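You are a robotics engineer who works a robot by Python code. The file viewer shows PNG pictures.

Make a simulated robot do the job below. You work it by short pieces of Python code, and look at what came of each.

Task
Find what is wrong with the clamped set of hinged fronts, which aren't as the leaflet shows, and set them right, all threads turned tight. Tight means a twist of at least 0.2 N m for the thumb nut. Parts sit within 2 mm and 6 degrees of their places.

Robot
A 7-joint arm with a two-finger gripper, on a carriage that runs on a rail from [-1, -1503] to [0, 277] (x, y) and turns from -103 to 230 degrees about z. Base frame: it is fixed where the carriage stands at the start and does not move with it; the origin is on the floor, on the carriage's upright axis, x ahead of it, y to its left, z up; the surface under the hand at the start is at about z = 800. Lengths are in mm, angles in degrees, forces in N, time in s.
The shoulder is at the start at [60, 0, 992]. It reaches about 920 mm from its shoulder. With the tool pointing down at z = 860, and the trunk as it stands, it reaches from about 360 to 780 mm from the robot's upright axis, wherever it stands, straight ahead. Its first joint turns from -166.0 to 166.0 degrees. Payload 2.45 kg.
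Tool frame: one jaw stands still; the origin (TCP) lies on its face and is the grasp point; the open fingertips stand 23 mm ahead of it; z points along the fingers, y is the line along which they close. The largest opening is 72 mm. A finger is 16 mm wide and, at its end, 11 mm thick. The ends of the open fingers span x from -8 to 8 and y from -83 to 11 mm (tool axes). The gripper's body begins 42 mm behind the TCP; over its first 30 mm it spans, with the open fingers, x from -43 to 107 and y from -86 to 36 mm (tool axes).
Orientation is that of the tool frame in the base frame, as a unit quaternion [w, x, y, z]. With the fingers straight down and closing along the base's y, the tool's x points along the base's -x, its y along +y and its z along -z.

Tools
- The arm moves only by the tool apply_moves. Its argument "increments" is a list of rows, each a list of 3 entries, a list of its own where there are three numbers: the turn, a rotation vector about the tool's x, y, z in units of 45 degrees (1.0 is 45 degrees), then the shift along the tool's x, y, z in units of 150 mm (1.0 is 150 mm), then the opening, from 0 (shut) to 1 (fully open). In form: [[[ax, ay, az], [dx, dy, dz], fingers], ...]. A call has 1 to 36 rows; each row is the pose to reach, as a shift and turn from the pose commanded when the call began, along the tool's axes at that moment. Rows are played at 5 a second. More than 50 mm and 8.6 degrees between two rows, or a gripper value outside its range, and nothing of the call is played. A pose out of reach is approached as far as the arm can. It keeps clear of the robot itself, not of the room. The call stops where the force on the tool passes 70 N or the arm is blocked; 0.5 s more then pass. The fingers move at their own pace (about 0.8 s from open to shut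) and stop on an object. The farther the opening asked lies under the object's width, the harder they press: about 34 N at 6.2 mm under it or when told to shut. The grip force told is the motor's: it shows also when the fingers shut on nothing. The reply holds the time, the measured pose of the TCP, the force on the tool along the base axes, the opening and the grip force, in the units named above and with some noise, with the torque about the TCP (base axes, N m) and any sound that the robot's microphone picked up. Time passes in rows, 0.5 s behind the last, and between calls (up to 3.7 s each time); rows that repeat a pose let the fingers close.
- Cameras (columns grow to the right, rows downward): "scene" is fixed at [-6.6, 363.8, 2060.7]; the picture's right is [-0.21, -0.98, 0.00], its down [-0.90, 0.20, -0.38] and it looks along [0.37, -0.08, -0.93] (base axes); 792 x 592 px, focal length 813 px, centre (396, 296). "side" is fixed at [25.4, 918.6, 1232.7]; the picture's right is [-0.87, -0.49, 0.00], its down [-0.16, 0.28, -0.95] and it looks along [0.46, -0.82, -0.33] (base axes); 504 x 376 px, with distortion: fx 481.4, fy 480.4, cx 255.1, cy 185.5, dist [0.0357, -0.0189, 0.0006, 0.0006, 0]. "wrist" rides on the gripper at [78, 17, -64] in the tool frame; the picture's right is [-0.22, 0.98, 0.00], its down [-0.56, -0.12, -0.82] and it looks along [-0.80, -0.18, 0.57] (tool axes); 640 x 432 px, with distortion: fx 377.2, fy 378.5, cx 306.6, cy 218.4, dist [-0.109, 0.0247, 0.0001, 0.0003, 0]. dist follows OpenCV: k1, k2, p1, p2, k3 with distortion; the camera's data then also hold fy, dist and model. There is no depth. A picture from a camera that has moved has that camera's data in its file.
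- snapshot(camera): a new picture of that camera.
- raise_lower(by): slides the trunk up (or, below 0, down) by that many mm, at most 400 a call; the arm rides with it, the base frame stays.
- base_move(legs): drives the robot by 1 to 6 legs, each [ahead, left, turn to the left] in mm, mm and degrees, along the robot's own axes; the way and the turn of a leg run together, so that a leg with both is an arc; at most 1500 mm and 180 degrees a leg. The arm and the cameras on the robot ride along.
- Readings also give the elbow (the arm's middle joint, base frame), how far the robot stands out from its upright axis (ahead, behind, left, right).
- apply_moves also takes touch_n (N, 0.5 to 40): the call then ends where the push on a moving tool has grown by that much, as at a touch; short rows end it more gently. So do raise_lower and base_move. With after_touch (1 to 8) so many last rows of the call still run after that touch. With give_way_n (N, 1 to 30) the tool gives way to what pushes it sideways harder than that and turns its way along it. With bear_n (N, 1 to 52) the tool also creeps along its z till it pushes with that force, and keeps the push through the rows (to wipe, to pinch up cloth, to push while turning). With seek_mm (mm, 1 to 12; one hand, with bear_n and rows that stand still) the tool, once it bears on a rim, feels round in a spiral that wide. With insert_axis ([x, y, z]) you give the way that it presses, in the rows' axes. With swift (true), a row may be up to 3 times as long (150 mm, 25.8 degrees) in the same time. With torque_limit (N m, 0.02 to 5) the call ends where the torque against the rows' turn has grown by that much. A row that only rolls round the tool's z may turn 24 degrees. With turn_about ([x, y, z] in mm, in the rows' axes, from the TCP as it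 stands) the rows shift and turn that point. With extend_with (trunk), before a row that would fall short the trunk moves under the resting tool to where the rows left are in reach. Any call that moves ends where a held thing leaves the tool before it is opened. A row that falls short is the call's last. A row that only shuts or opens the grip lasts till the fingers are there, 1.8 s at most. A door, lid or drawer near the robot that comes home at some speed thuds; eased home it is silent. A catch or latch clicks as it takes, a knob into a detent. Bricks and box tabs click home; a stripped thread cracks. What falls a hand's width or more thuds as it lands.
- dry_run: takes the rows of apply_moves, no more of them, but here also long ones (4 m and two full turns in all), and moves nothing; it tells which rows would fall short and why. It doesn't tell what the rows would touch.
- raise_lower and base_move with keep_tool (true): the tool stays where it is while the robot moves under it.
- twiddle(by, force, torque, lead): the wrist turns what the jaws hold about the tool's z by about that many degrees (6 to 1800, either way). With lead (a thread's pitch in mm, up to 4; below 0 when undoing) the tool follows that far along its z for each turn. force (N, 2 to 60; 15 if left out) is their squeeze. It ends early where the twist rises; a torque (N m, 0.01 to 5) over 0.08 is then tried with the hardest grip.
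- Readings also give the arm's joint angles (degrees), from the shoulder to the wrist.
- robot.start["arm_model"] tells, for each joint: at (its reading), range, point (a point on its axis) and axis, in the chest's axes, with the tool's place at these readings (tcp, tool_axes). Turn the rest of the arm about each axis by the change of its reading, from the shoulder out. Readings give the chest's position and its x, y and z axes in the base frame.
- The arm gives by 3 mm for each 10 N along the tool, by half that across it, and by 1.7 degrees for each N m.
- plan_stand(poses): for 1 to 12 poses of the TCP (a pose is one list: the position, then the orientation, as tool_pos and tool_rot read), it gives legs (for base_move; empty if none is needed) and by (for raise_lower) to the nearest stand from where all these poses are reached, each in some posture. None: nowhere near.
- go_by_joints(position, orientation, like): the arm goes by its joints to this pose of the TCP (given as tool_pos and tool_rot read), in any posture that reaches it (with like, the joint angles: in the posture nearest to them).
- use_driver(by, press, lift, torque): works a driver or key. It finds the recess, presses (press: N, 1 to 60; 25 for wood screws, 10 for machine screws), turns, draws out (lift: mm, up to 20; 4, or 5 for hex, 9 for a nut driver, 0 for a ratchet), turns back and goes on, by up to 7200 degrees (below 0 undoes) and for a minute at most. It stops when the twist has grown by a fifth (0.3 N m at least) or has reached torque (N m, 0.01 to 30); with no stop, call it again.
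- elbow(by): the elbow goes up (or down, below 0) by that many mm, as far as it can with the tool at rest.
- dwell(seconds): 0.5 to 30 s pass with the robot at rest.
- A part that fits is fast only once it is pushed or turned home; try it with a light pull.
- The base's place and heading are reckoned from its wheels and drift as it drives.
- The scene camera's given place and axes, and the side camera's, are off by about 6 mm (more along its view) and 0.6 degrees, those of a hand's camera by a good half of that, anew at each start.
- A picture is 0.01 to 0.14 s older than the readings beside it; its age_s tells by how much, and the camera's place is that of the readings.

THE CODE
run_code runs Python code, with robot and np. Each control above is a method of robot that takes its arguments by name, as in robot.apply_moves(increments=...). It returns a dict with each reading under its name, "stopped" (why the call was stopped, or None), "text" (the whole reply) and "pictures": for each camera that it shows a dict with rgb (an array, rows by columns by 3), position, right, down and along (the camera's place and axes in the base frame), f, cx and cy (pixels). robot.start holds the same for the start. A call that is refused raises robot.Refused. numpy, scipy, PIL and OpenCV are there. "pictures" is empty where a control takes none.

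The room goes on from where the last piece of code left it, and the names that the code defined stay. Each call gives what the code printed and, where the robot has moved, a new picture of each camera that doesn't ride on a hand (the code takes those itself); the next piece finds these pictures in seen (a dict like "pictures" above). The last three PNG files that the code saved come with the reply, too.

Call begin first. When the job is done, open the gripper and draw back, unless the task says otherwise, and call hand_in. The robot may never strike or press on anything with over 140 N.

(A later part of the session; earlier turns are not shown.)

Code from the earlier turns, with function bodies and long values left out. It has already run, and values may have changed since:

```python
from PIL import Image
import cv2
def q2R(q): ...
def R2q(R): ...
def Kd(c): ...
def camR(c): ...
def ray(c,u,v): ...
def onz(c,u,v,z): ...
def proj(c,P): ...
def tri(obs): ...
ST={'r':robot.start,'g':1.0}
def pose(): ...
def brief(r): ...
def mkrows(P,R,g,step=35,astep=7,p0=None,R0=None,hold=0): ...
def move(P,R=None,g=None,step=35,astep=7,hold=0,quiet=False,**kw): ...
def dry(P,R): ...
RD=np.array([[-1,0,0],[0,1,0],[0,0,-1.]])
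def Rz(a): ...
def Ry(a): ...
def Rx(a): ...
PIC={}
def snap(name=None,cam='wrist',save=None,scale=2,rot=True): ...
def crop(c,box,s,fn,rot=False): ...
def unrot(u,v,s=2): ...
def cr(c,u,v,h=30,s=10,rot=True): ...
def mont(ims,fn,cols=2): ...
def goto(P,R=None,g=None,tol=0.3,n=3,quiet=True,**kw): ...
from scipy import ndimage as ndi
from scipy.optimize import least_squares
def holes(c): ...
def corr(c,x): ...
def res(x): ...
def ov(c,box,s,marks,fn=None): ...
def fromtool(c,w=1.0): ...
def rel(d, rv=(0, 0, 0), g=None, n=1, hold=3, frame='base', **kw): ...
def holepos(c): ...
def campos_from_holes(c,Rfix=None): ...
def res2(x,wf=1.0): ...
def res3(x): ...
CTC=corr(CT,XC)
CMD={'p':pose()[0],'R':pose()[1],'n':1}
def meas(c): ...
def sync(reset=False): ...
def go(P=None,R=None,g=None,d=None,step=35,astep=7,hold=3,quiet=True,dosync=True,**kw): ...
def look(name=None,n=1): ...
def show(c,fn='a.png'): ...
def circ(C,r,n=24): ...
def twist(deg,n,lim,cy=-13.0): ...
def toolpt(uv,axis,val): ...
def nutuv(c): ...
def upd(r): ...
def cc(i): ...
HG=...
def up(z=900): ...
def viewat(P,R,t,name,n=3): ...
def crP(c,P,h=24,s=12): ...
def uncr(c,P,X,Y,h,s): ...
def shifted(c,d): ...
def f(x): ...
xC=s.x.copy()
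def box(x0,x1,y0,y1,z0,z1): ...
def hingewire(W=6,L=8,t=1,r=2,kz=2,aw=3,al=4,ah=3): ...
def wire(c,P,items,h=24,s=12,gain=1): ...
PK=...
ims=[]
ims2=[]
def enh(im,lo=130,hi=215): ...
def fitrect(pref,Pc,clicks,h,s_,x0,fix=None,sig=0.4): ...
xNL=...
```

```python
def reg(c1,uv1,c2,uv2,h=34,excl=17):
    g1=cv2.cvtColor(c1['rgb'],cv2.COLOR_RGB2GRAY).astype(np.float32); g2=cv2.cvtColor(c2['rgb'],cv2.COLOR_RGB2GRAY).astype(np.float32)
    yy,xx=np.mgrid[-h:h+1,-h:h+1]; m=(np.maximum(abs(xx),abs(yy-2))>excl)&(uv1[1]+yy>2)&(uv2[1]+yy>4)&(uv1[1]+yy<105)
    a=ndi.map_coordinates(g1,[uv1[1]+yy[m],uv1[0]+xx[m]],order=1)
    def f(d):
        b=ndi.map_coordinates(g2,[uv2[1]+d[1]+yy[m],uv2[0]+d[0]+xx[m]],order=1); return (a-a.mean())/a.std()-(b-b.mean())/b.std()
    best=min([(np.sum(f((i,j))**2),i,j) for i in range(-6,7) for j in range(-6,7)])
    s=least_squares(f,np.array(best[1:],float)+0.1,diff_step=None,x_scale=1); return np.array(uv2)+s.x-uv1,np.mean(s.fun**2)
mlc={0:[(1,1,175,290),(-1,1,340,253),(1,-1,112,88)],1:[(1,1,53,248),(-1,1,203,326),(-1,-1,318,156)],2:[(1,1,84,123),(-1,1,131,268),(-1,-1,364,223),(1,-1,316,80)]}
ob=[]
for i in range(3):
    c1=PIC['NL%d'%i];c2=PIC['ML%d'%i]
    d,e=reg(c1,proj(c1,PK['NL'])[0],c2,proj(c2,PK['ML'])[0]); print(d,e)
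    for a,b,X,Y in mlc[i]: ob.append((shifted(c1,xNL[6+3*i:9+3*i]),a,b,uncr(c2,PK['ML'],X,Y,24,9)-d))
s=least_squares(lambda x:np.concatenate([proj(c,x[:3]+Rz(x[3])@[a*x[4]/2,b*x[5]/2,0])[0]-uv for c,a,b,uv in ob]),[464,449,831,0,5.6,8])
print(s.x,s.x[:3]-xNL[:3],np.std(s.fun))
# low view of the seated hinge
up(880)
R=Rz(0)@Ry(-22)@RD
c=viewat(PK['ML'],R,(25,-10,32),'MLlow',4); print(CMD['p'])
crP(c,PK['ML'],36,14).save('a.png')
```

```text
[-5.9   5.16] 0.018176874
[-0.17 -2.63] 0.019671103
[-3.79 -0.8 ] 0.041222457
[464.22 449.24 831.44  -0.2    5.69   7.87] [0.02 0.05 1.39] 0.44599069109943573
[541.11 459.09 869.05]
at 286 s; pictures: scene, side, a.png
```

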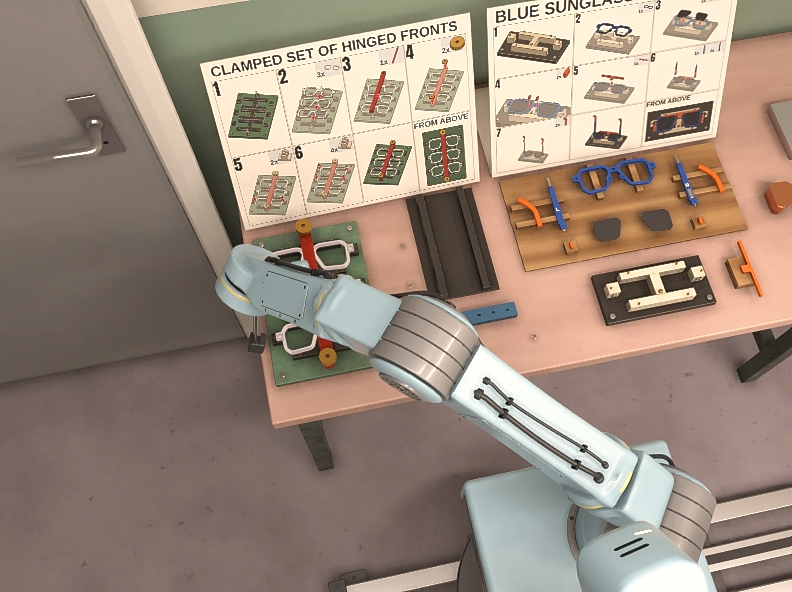

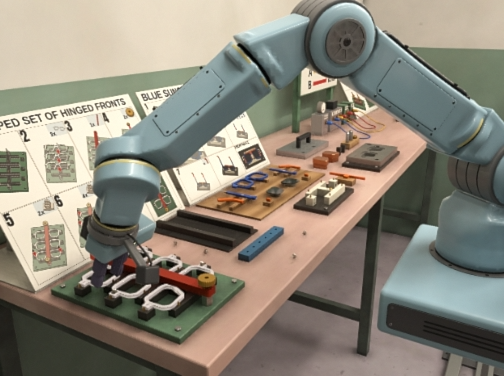

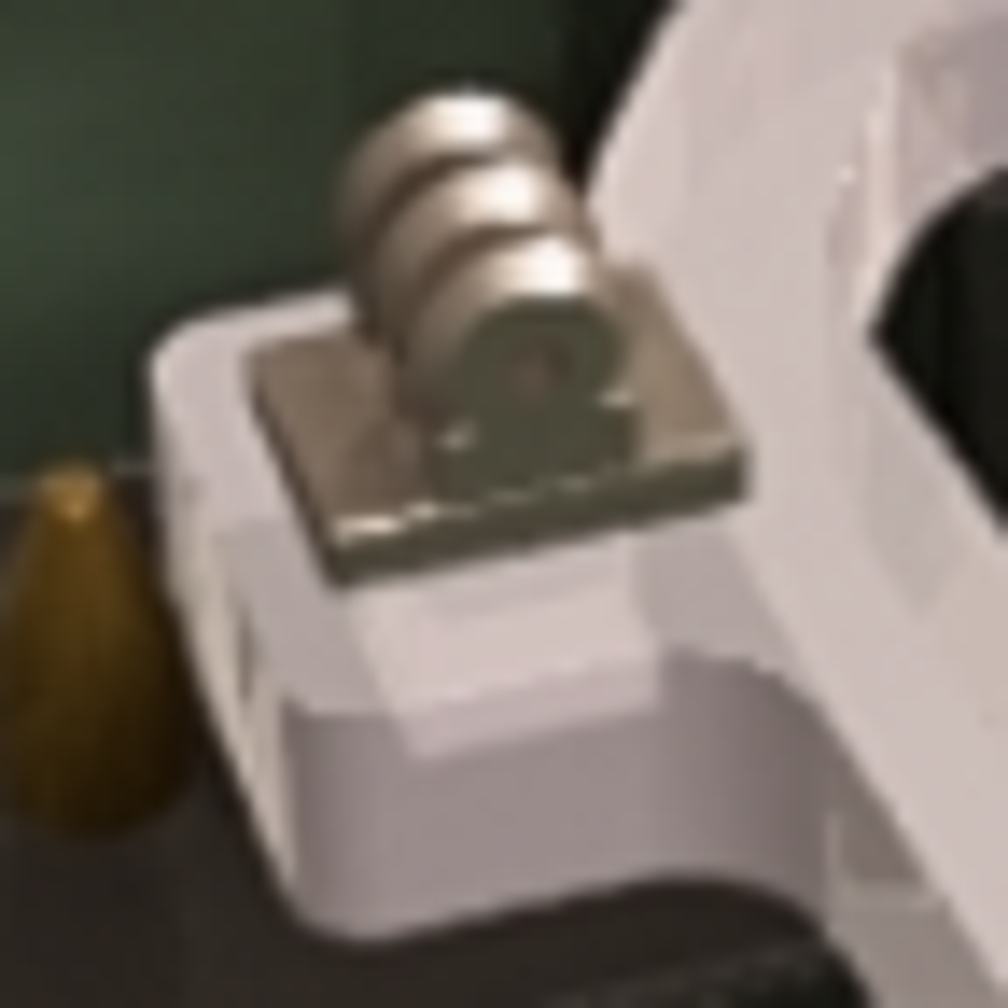

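```python
PK['NL']=xNL[:3].copy()
HW=hingewire(5.6,8,1.1,2.1,2.3,2.7,3.8,2.7)
up(900); go([450,300,910],RD,hold=0)
HG['C']=xC[:3].copy(); YW={'C':xC[3]}
Rg=Rz(YW['C']+90)@RD
go(HG['C']-Rg@[3,-5.3,80],Rg,g=13/72,hold=0)
go(HG['C']-Rg@[3,-5.3,33],Rg,hold=4)
c=look('p1',3)
wire(c,HG['C'],[(HW,HG['C'],Rz(YW['C']),(0,255,0))],40,12).save('a.png')
```

```text
at 292 s; pictures: scene, side, a.png
```

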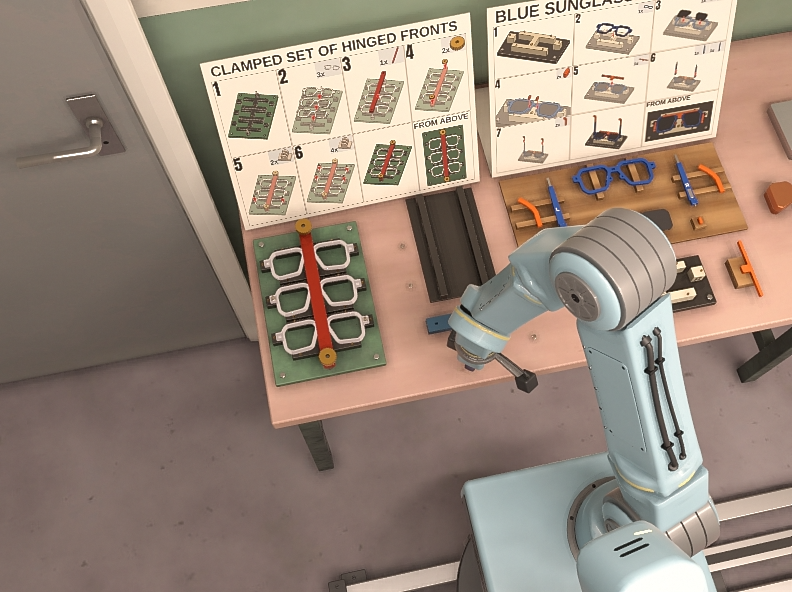

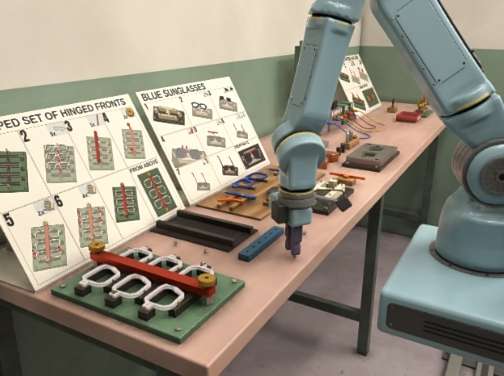

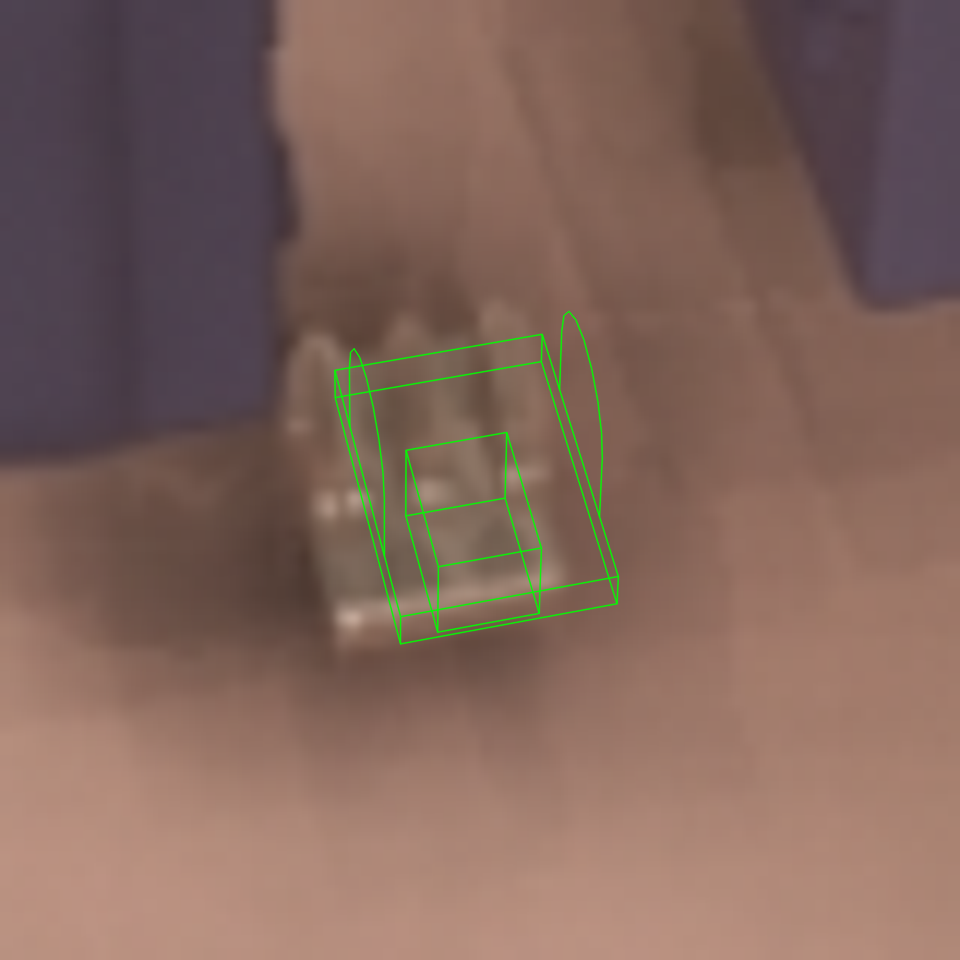

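```python
def mF(sec=1.0):
    r=upd(robot.dwell(seconds=sec)); return np.array(r['mean force'])
go(d=Rg@[0,1.2,0]+[0,0,-9])
c=look('p2',2); im1=wire(c,HG['C'],[(HW,HG['C'],Rz(YW['C']),(0,255,0))],40,8)
print(CMD['p'],mF())
for k in range(7):
    go(d=[0,0,-1.0],dosync=False,hold=2); F=mF(); print(CMD['p'],ST['r']['tool_pos'],F)
    if F[2]>2: break
c=look('p3',2); im2=wire(c,HG['C'],[(HW,HG['C'],Rz(YW['C']),(0,255,0))],40,8)
mont([im1,im2],'a.png')
```

```text
[358.58 157.96 827.98] [-0.29  0.02  0.11]
[358.58 157.96 826.98] [360.3, 157.8, 826.9] [0.02 0.1  0.1 ]
[358.58 157.96 825.98] [358.9, 157.2, 826.2] [-0.13 -0.15  0.2 ]
[358.58 157.96 824.98] [358.9, 157.6, 824.6] [ 0.14 -0.18 -0.13]
[358.58 157.96 823.98] [358.4, 157.5, 824.1] [ 0.11 -0.06 -0.1 ]
[358.58 157.96 822.98] [358.4, 157.5, 823.6] [ 0.07 -0.03  1.5 ]
[358.58 157.96 821.98] [358.4, 157.5, 823.6] [0.38 0.01 3.16]
at 304 s; pictures: scene, side, a.png
```

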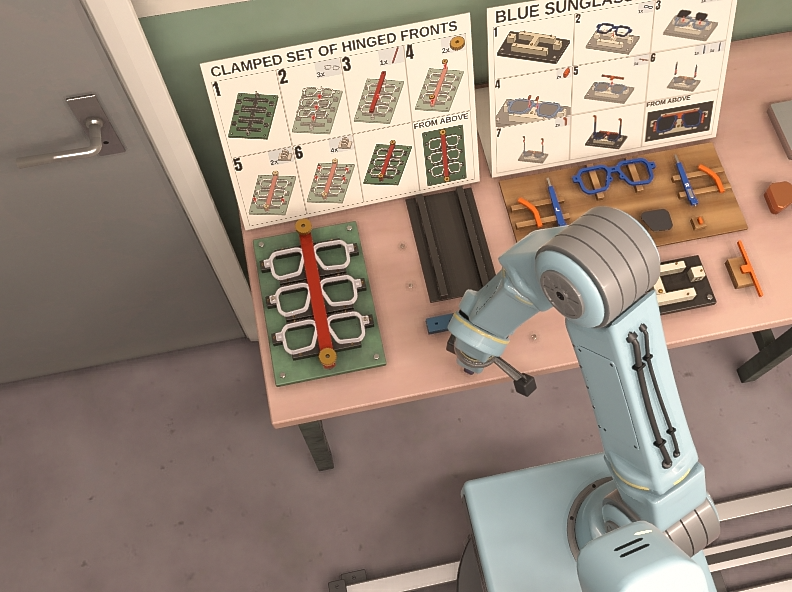

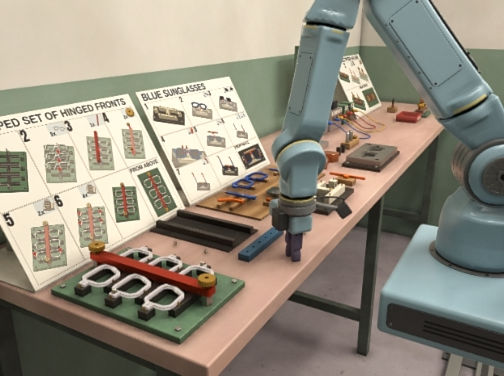

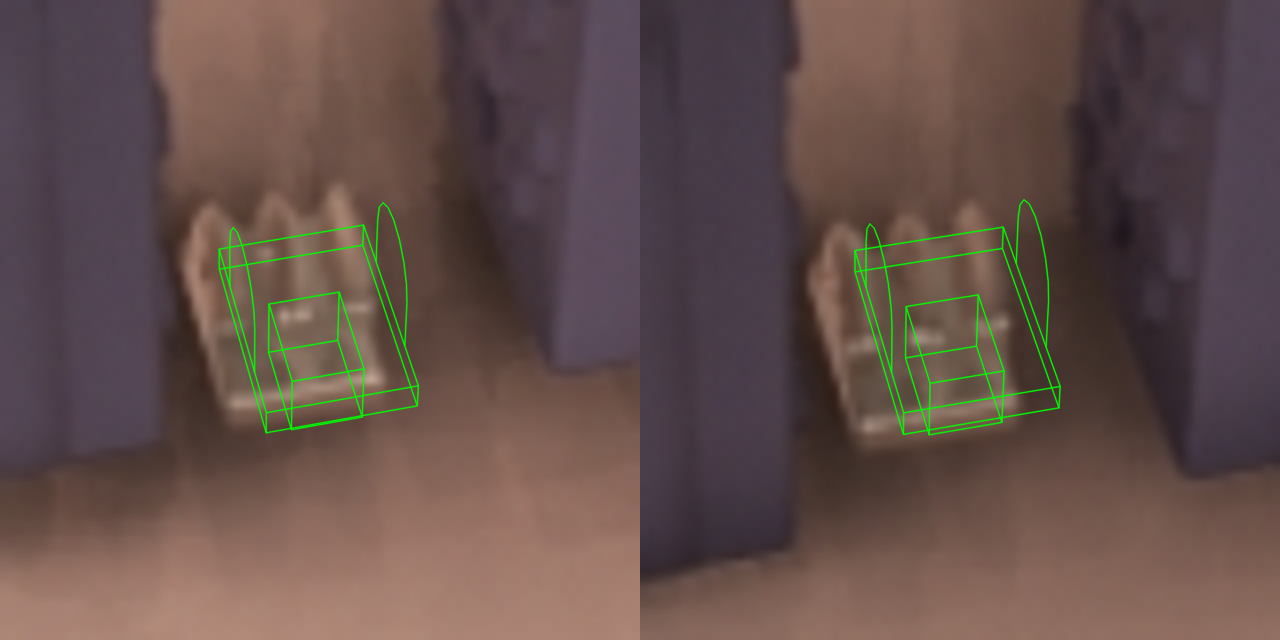

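```python
def plate_tool(uvL,uvR,z):
    a=toolpt(uvL,2,z); b=toolpt(uvR,2,z); m=(a+b)/2; d=a-b
    ang=np.degrees(np.arctan2(-d[0],d[1]))
    return m+np.array([-4,0,0]),np.linalg.norm(d),ang
c=PIC['p3']
print(plate_tool(uncr(c,HG['C'],222,428,40,8),uncr(c,HG['C'],377,400,40,8),19.2))
print('pad corner',toolpt((319.8,112.8),2,23))
go([CMD['p'][0],CMD['p'][1],827.0],dosync=False)
BOX=(272,92,336,156)
def hand(c,items=(),s=14,box=BOX,gain=1,grid=True):
    im=np.array(Image.fromarray(c['rgb']).crop(box).resize(((box[2]-box[0])*s,(box[3]-box[1])*s),Image.BICUBIC).rotate(180))
    if gain!=1: im=np.clip(im.astype(float)*gain,0,255).astype(np.uint8)
    for E,T,R,col,cam in items:
        for p,q in E:
            a,b=proj(cam,[T+R@p,T+R@q])
            A=((np.array(box[2:])-a-0.5)*s*16).astype(int);B=((np.array(box[2:])-b-0.5)*s*16).astype(int)
            cv2.line(im,tuple(map(int,A)),tuple(map(int,B)),col,1,cv2.LINE_AA,4)
    return Image.fromarray(im)
def unh(X,Y,s=14,box=BOX): return np.array([box[2]-X/s-0.5,box[3]-Y/s-0.5])
c=look('p4',3); hand(c,gain=1.4).save('a.png')
```

```text
(array([ 2.32, -5.02, 19.2 ]), np.float64(5.575280504753933), np.float64(-0.9570088715379715))
pad corner [ 7.99  0.7  23.  ]
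at 305 s; pictures: scene, side, a.png
```

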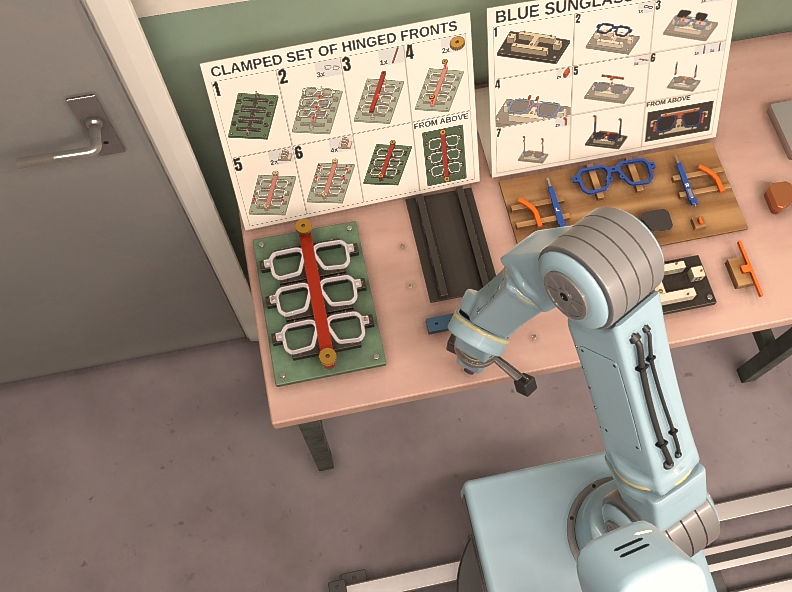

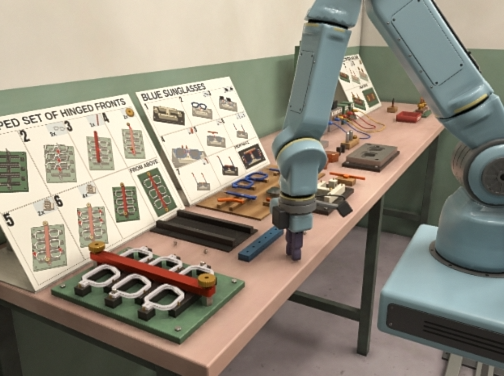

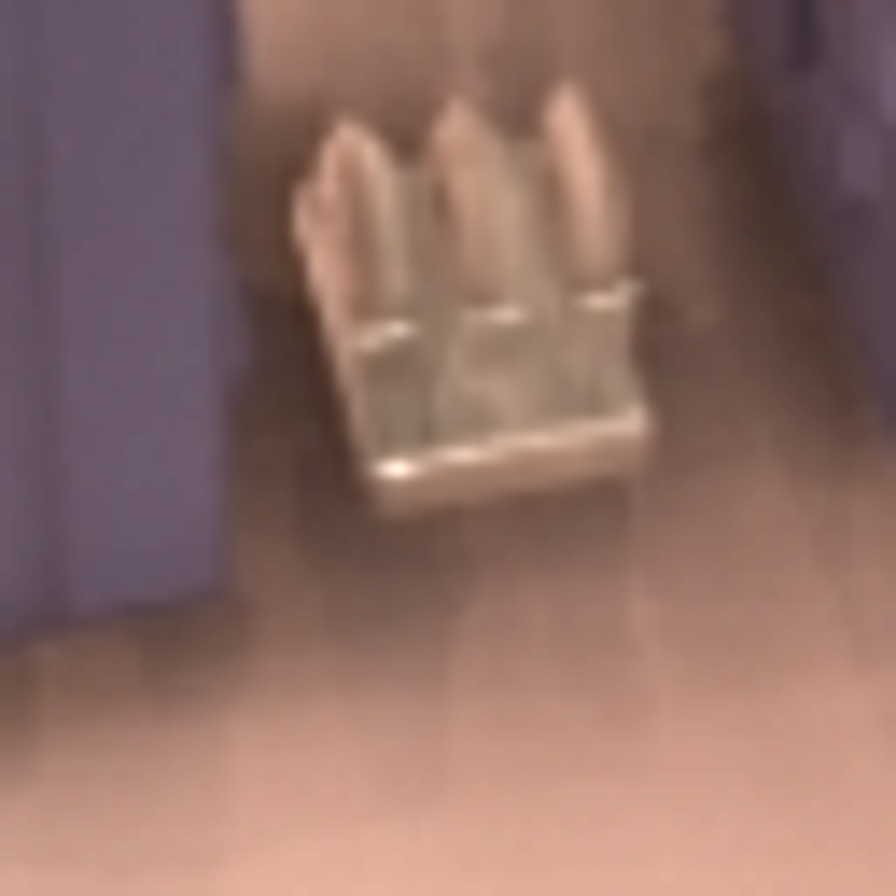

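```python
t,w,a=plate_tool(unh(372,472),unh(652,420),22.6); print(t,w,a)
go(d=Rg@[t[0]-3.0,t[1]+2.8,0],dosync=False)
c=look('p5',3); hand(c,[(HW,np.array([3,-2.8,22.6]),Rz(90)@Rx(180),(0,255,0),CTC)],gain=1.4).save('a.png')
```

```text
[ 1.75 -5.83 22.6 ] 5.91049744320655 -1.062838461760701
at 305 s; pictures: scene, side, a.png
```

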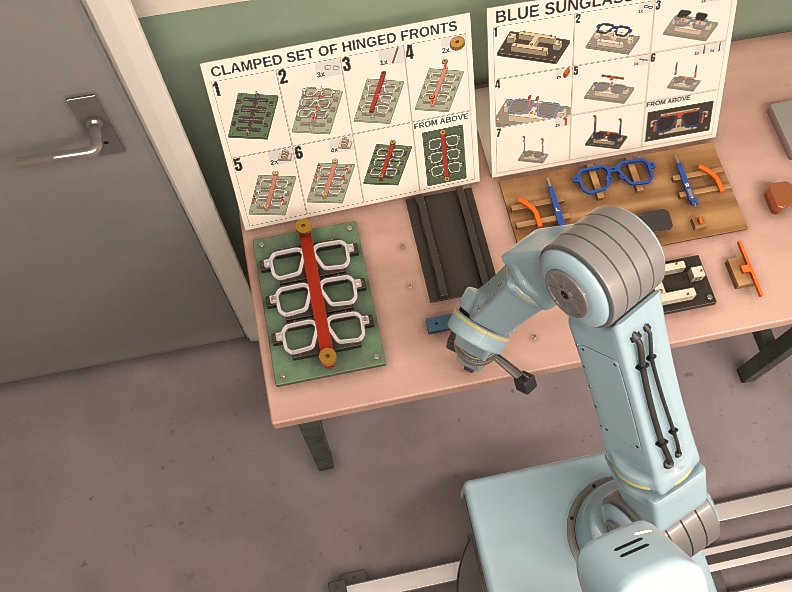

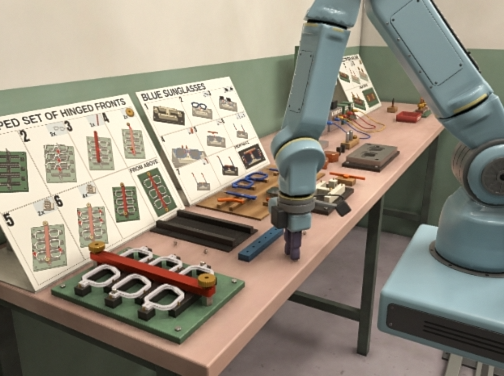

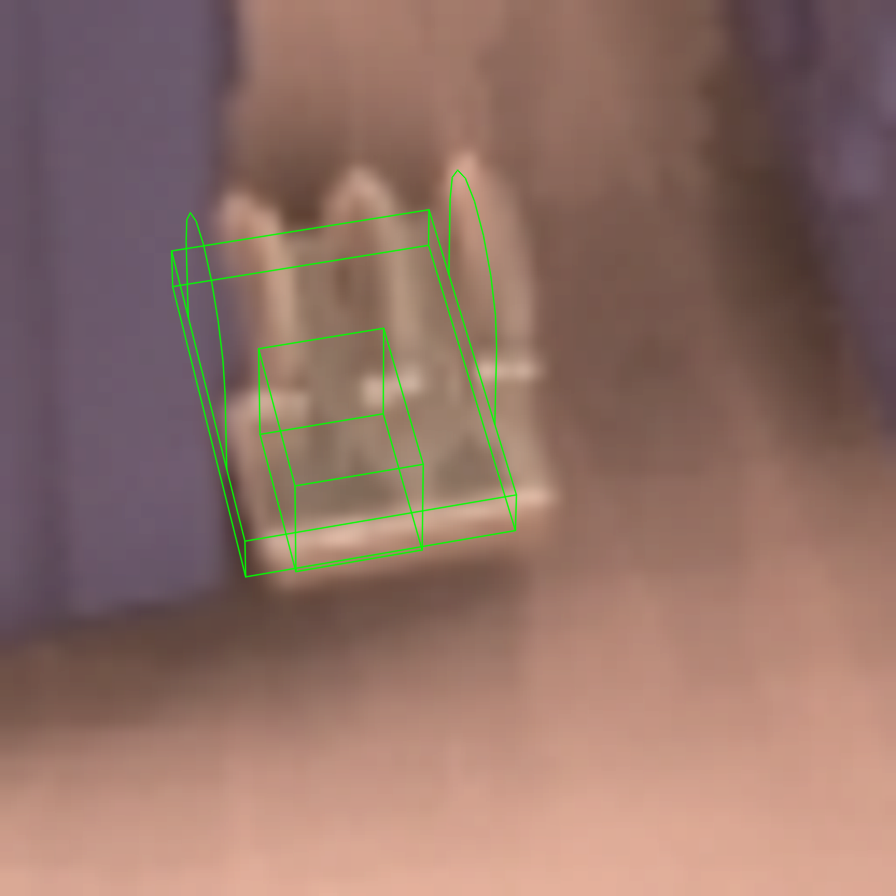

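```python
go(d=Rg@[0,-0.85,0],dosync=False)
c=look('p6',2); im1=hand(c,[(HW,np.array([3,-2.8,22.6]),Rz(90)@Rx(180),(0,255,0),CTC)],gain=1.4,s=10)
def close_slow(g0=13):
    rows=[[[0,0,0],[0,0,0],float(max(g,0))/72] for g in np.arange(g0-3.2,-1,-0.8)]+[[[0,0,0],[0,0,0],0.0]]*3
    r=upd(robot.apply_moves(increments=rows)); ST['g']=0.0; brief(r); return r
close_slow()
c=look('p7',3); im2=hand(c,[(HW,np.array([3,-2.8,22.6]),Rz(90)@Rx(180),(0,255,0),CTC)],gain=1.4,s=10)
mont([im1,im2],'a.png')
```

```text
t 310.5 pos [363.1, 157.8, 826.3] rot [0.001, -0.438, 0.899, 0.001] F [-0.6, -0.1, -0.8] T [-0.03, 0.0, 0.01] gap 6.0 gf 33.3 stop None
at 311 s; pictures: scene, side, a.png
```

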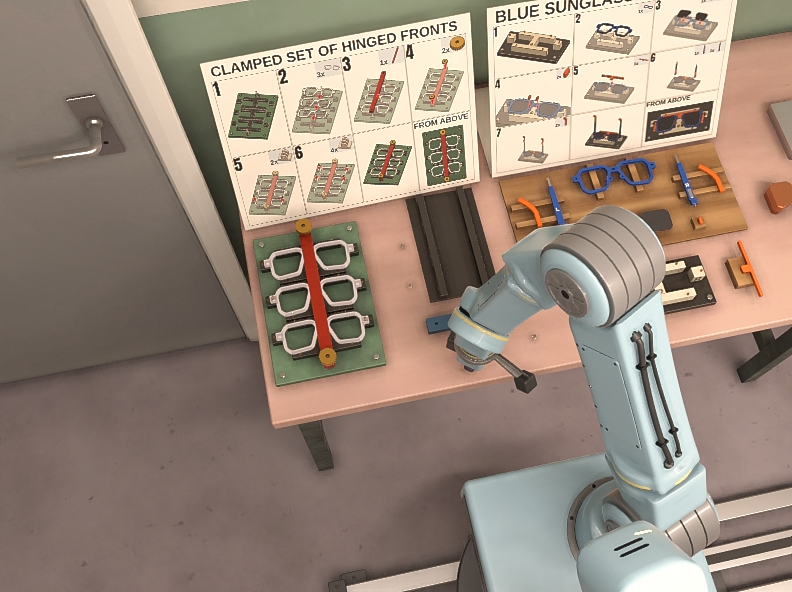

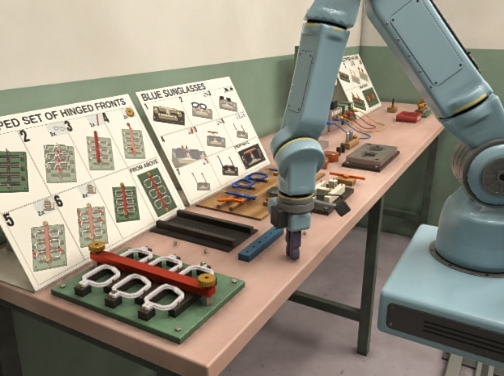

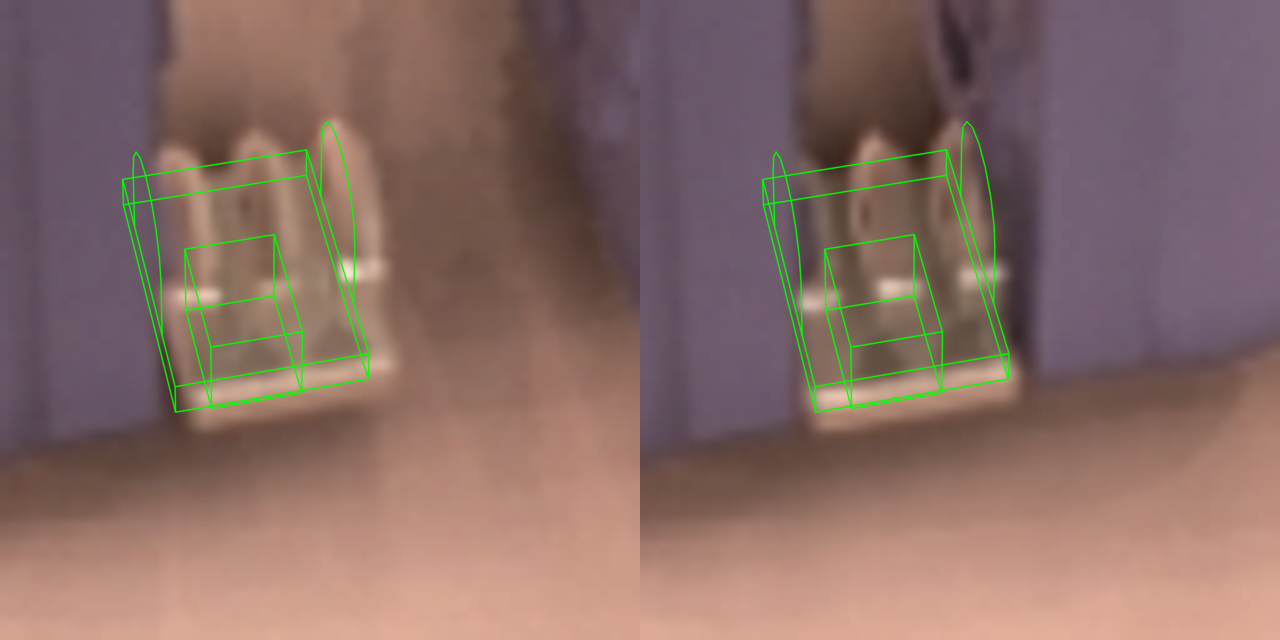

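```python
HW=hingewire(5.9,8,1.1,2.1,2.3,2.7,3.8,2.7)
RH=Rz(90)@Rx(180)
tH,w,a=plate_tool(unh(170,400,10),unh(378,366,10),22.6); print(tH,w,a)
go(d=[0,0,12],step=4); c=look('q0',2); im1=hand(c,[(HW,tH,RH,(0,255,0),CTC)],gain=1.4,s=10)
up(900)
Rp=Rz(-90)@RD
go([430,330,900],Rz(-20)@RD,hold=0)
def over(k,R,h):  # anchor bottom h above the pocket's top
    return PK[k]+[0,0,3.8+h]-R@tH
go(over('NL',Rp,35),Rp,hold=3)
go(over('NL',Rp,9),Rp,hold=4,step=10,quiet=False)
c=look('q1',3)
PW=box(-1.52,1.52,-2.1,2.1,0,0)
BOX2=(264,60,354,150)
hand(c,[(HW,tH,RH,(0,255,0),CTC),(PW,PK['NL'],np.eye(3),(255,0,0),c)],s=12,box=BOX2).save('b.png')
im1.save('a.png')
```

```text
[ 3.48 -2.76 22.6 ] 5.974356722065184 0.5450318180217891
t 319.7 pos [466.6, 444.7, 867.5] rot [-0.001, 0.706, 0.708, -0.001] F [0.1, 0.4, -0.9] T [0.01, -0.04, -0.01] gap 6.0 gf 32.9 stop None
at 320 s; pictures: scene, side, b.png, a.png
```

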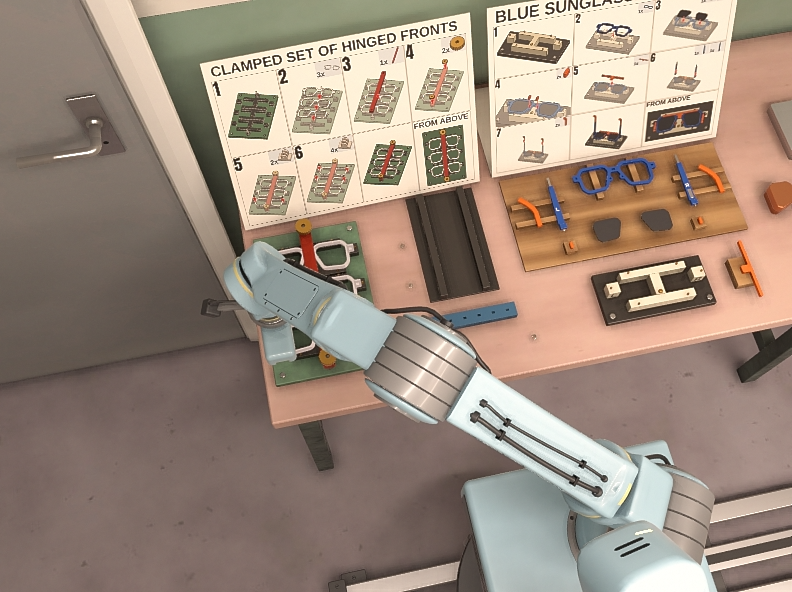

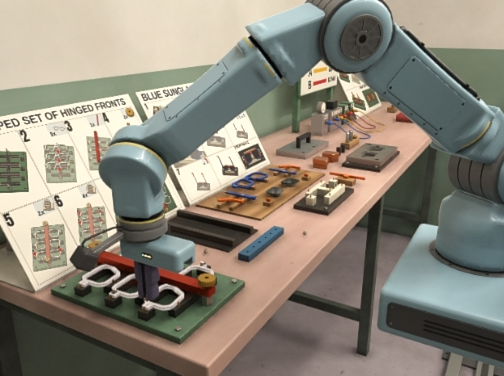

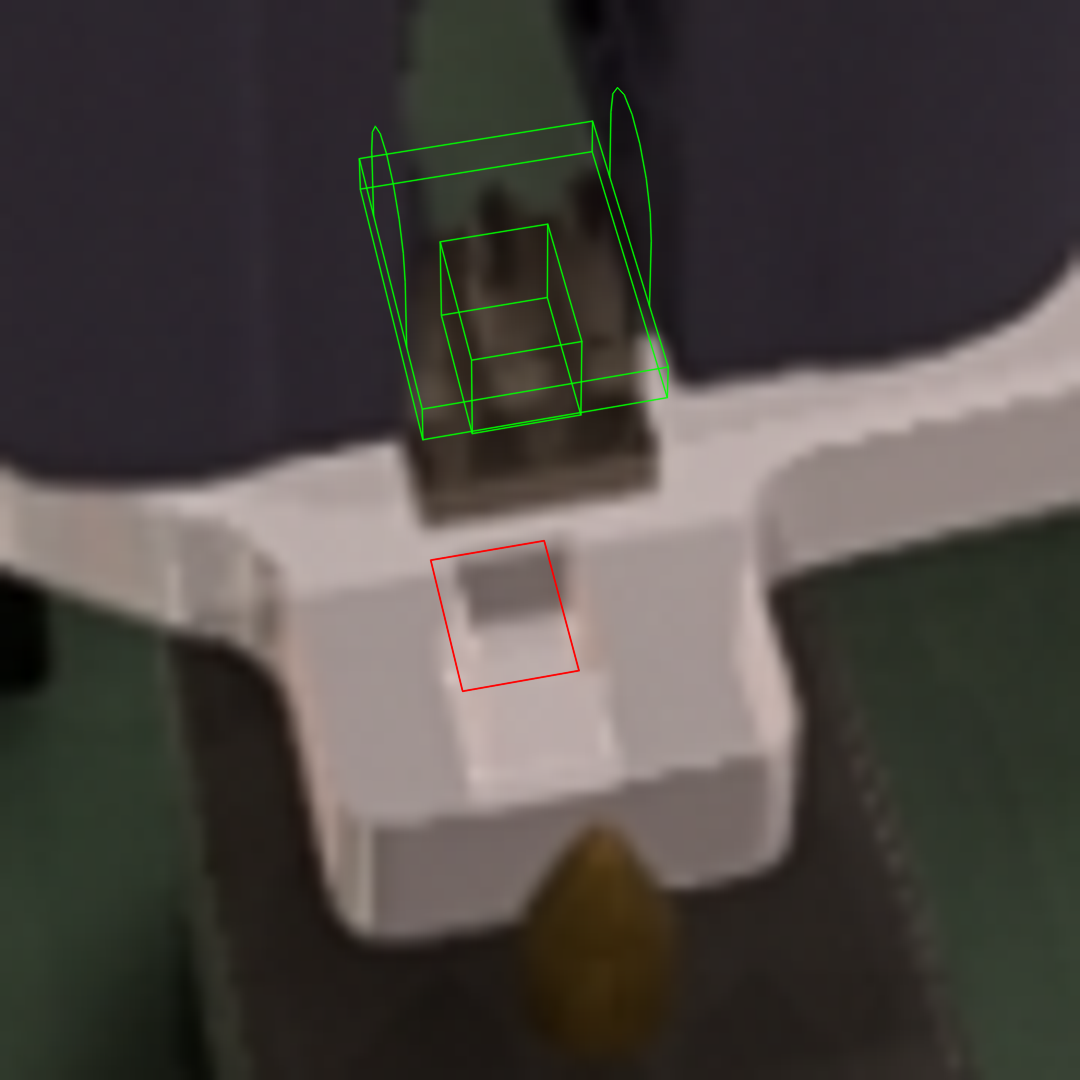

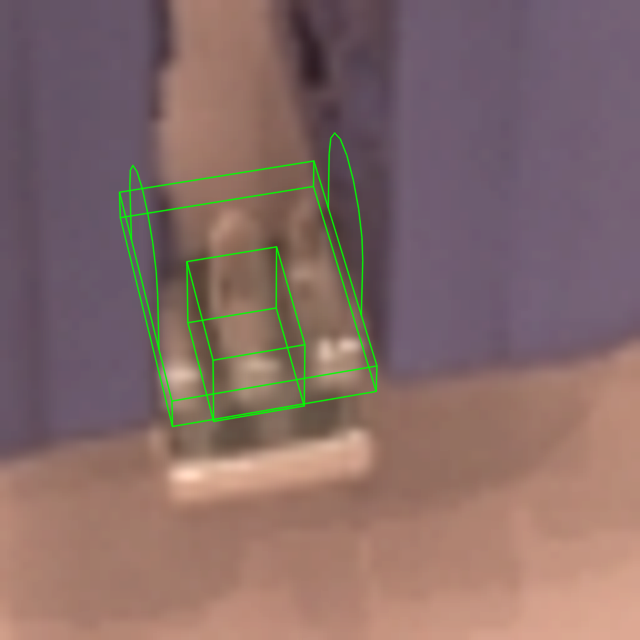

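```python
def fit_held(uvL,uvR,x=None,z=None):
    def f(p):
        t=np.array([p[0],p[1],p[2]])
        e=(proj(CTC,[t+[4,2.95,0],t+[4,-2.95,0]])-[uvL,uvR]).ravel()
        return np.concatenate([e,[(p[0]-x)*10] if x is not None else [(p[2]-z)*10]])
    s=least_squares(f,[3,-3,23.]); return s.x,s.fun
tH,e=fit_held(unh(170,472,10),unh(372,438,10),x=3.48); print(tH,e)
def setref(k,c,uvFL,uvFR):
    # far corners of the pocket's mouth, left and right in the upright crop
    sg=1 if k[1]=='L' else -1
    Pc=[PK[k]+[sg*1.52,-sg*2.1,0],PK[k]+[-sg*1.52,-sg*2.1,0]]
    s=least_squares(lambda d:(proj(shifted(c,[d[0],d[1],0]),Pc)-[uvFL,uvFR]).ravel(),[0.,0.])
    print('ref shift',s.x,s.fun); c=shifted(c,[s.x[0],s.x[1],0])
    u0,v0=proj(c,PK[k])[0]
    g=cv2.GaussianBlur(cv2.cvtColor(c['rgb'],cv2.COLOR_RGB2GRAY).astype(np.float32),(0,0),0.8)
    P=[];I=[]
    for v in range(int(v0)-42,int(v0)-5):
        for u in range(int(u0)-34,int(u0)+30):
            r=ray(c,u,v);o=c['position']; p=o+r*(PK[k][2]-o[2])/r[2]; q=(p-PK[k])*[1,sg,1]
            if not(abs(q[0])<6.3 and q[1]<6.6):
                pw=o+r*(PK[k][1]+sg*6.6-o[1])/r[1]
                if abs(pw[0]-PK[k][0])<6.3 and PK[k][2]-5<pw[2]<PK[k][2]: p=pw
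                else: p=o+r*(PK[k][2]-5-o[2])/r[2]
                pp=o+r*(PK[k][1]+sg*8.8-o[1])/r[1]
                if abs(pp[0]-PK[k][0])<3 and PK[k][2]-6<pp[2]<PK[k][2]+1.5: p=pp
            elif q[1]<4.3: continue
            P.append(p);I.append(g[v,u])
    REF[k]=(np.array(P),np.array(I),c); return c
REF={}
def locate(k,c):
    P,I,_=REF[k]
    g=cv2.GaussianBlur(cv2.cvtColor(c['rgb'],cv2.COLOR_RGB2GRAY).astype(np.float32),(0,0),0.8)
    def f(d):
        uv=proj(shifted(c,[d[0],d[1],0]),P); b=ndi.map_coordinates(g,[uv[:,1],uv[:,0]],order=1)
        return (I-I.mean())/I.std()-(b-b.mean())/b.std()
    best=min([(np.sum(f((i,j))**2),i,j) for i in np.arange(-2.5,2.6,0.5) for j in np.arange(-2.5,2.6,0.5)])
    s=least_squares(lambda d:f(d-10),np.array(best[1:])+10,diff_step=1e-3,loss='soft_l1',f_scale=0.2)
    d=s.x-10; e=shifted(c,[d[0],d[1],0]); e['tp']=c['tp']+[d[0],d[1],0]
    return e,d,np.sqrt(np.mean(s.fun**2))
def state(k,name,n=2):
    c=look(None,n); c['position']=c['position']+[0,0,CMD['p'][2]-c['tp'][2]]; c['tp']=np.array([*c['tp'][:2],CMD['p'][2]])
    e,d,q=locate(k,c); PIC[name]=e
    off=e['tp']+e['tR']@tH-PK[k]-[0,0,3.8]
    print(name,'anchor-pocket',off,'shift',d,'fit',round(q,3)); return e,off
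def view(k,e,s=12): return hand(e,[(HW,tH,RH,(0,255,0),CTC),(PW,PK[k],np.eye(3),(255,0,0),e)],s=s,box=BOX2,gain=1.2)
c=setref('NL',PIC['q1'],unh(453,563,12,BOX2),unh(567,543,12,BOX2))
e,off=state('NL','q2')
go(d=[-off[0],-off[1],2.0-off[2]],step=3,dosync=False,hold=4)
e,off=state('NL','q3'); view('NL',e).save('a.png'); print(mF())
```

```text
[ 3.48 -2.69 25.73] [-0.03 -0.05  0.03  0.06  0.  ]
ref shift [ 0.57 -0.22] [-0.02  0.02  0.02 -0.02]
q2 anchor-pocket [ 0.42 -0.66  6.08] shift [ 0.51 -0.48] fit 0.017
q3 anchor-pocket [ 0.09 -0.29  1.99] shift [ 0.48 -0.76] fit 0.075
[ 0.01  0.01 -0.16]
at 322 s; pictures: scene, side, a.png
```

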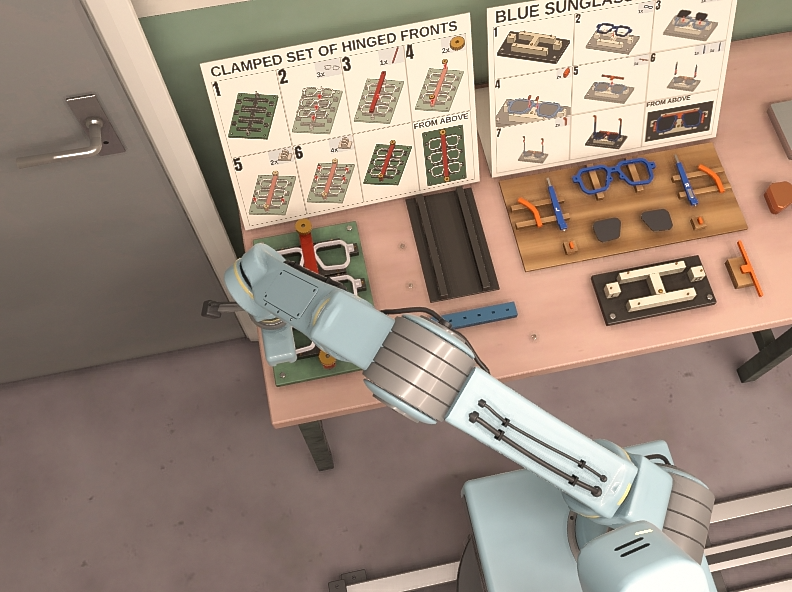

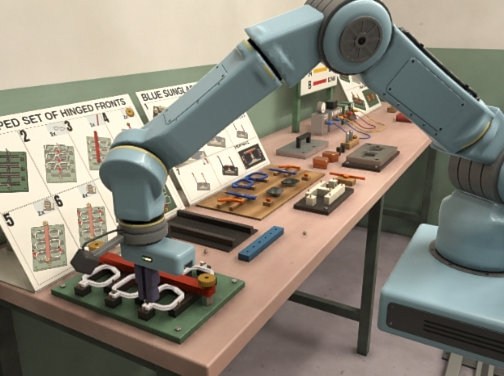

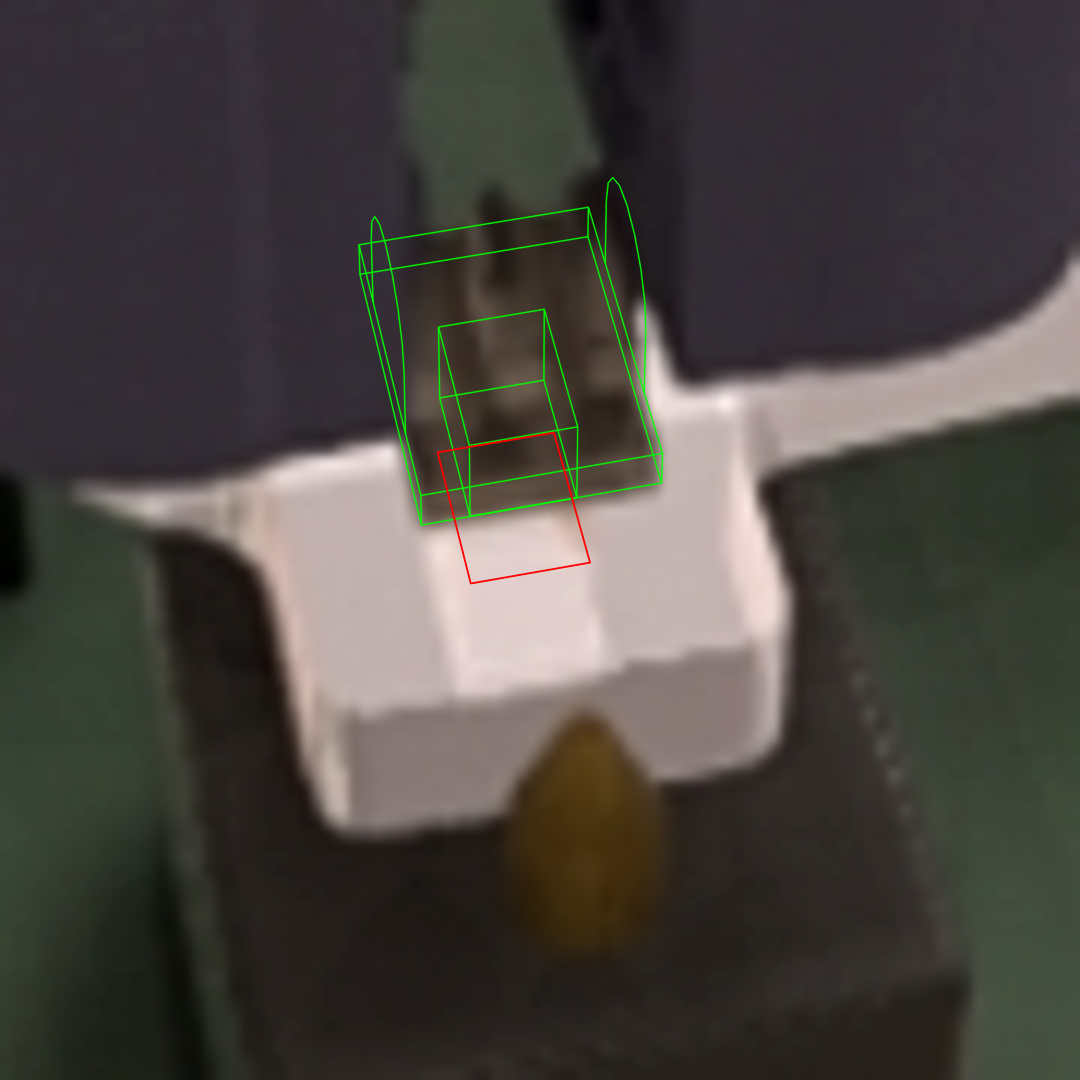

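```python
ims=[]
for k in range(5):
    corrv=-off[:2]*(0.8 if off[2]>0.5 else 0)
    go(d=[corrv[0],corrv[1],-1.0],dosync=False,hold=3); F=mF()
    e,off=state('NL','q4_%d'%k); print('   F',F,ST['r']['finger_gap']); ims.append(view('NL',e,7))
    if F[2]>2.0: break
mont(ims[-4:],'a.png')
```

```text
q4_0 anchor-pocket [0.3  0.69 1.  ] shift [ 0.67 -0.24] fit 0.092
   F [ 0.23 -0.15 -0.13] 6.0
q4_1 anchor-pocket [ 0.07 -0.16 -0.  ] shift [ 0.53 -0.42] fit 0.093
   F [ 0.01  0.09 -0.09] 6.0
q4_2 anchor-pocket [ 0.05 -0.17 -1.  ] shift [ 0.64 -0.58] fit 0.106
   F [ 0.03 -0.17  0.05] 6.0
q4_3 anchor-pocket [ 0.   -0.26 -2.01] shift [ 0.42 -0.38] fit 0.127
   F [0.06 0.03 0.55] 6.0
EXTRA {'heard': 'snap'}
q4_4 anchor-pocket [-0.34 -0.78 -3.01] shift [ 0.6  -1.02] fit 0.198
   F [0.6  0.35 2.88] 6.0
at 332 s; pictures: scene, side, a.png
```

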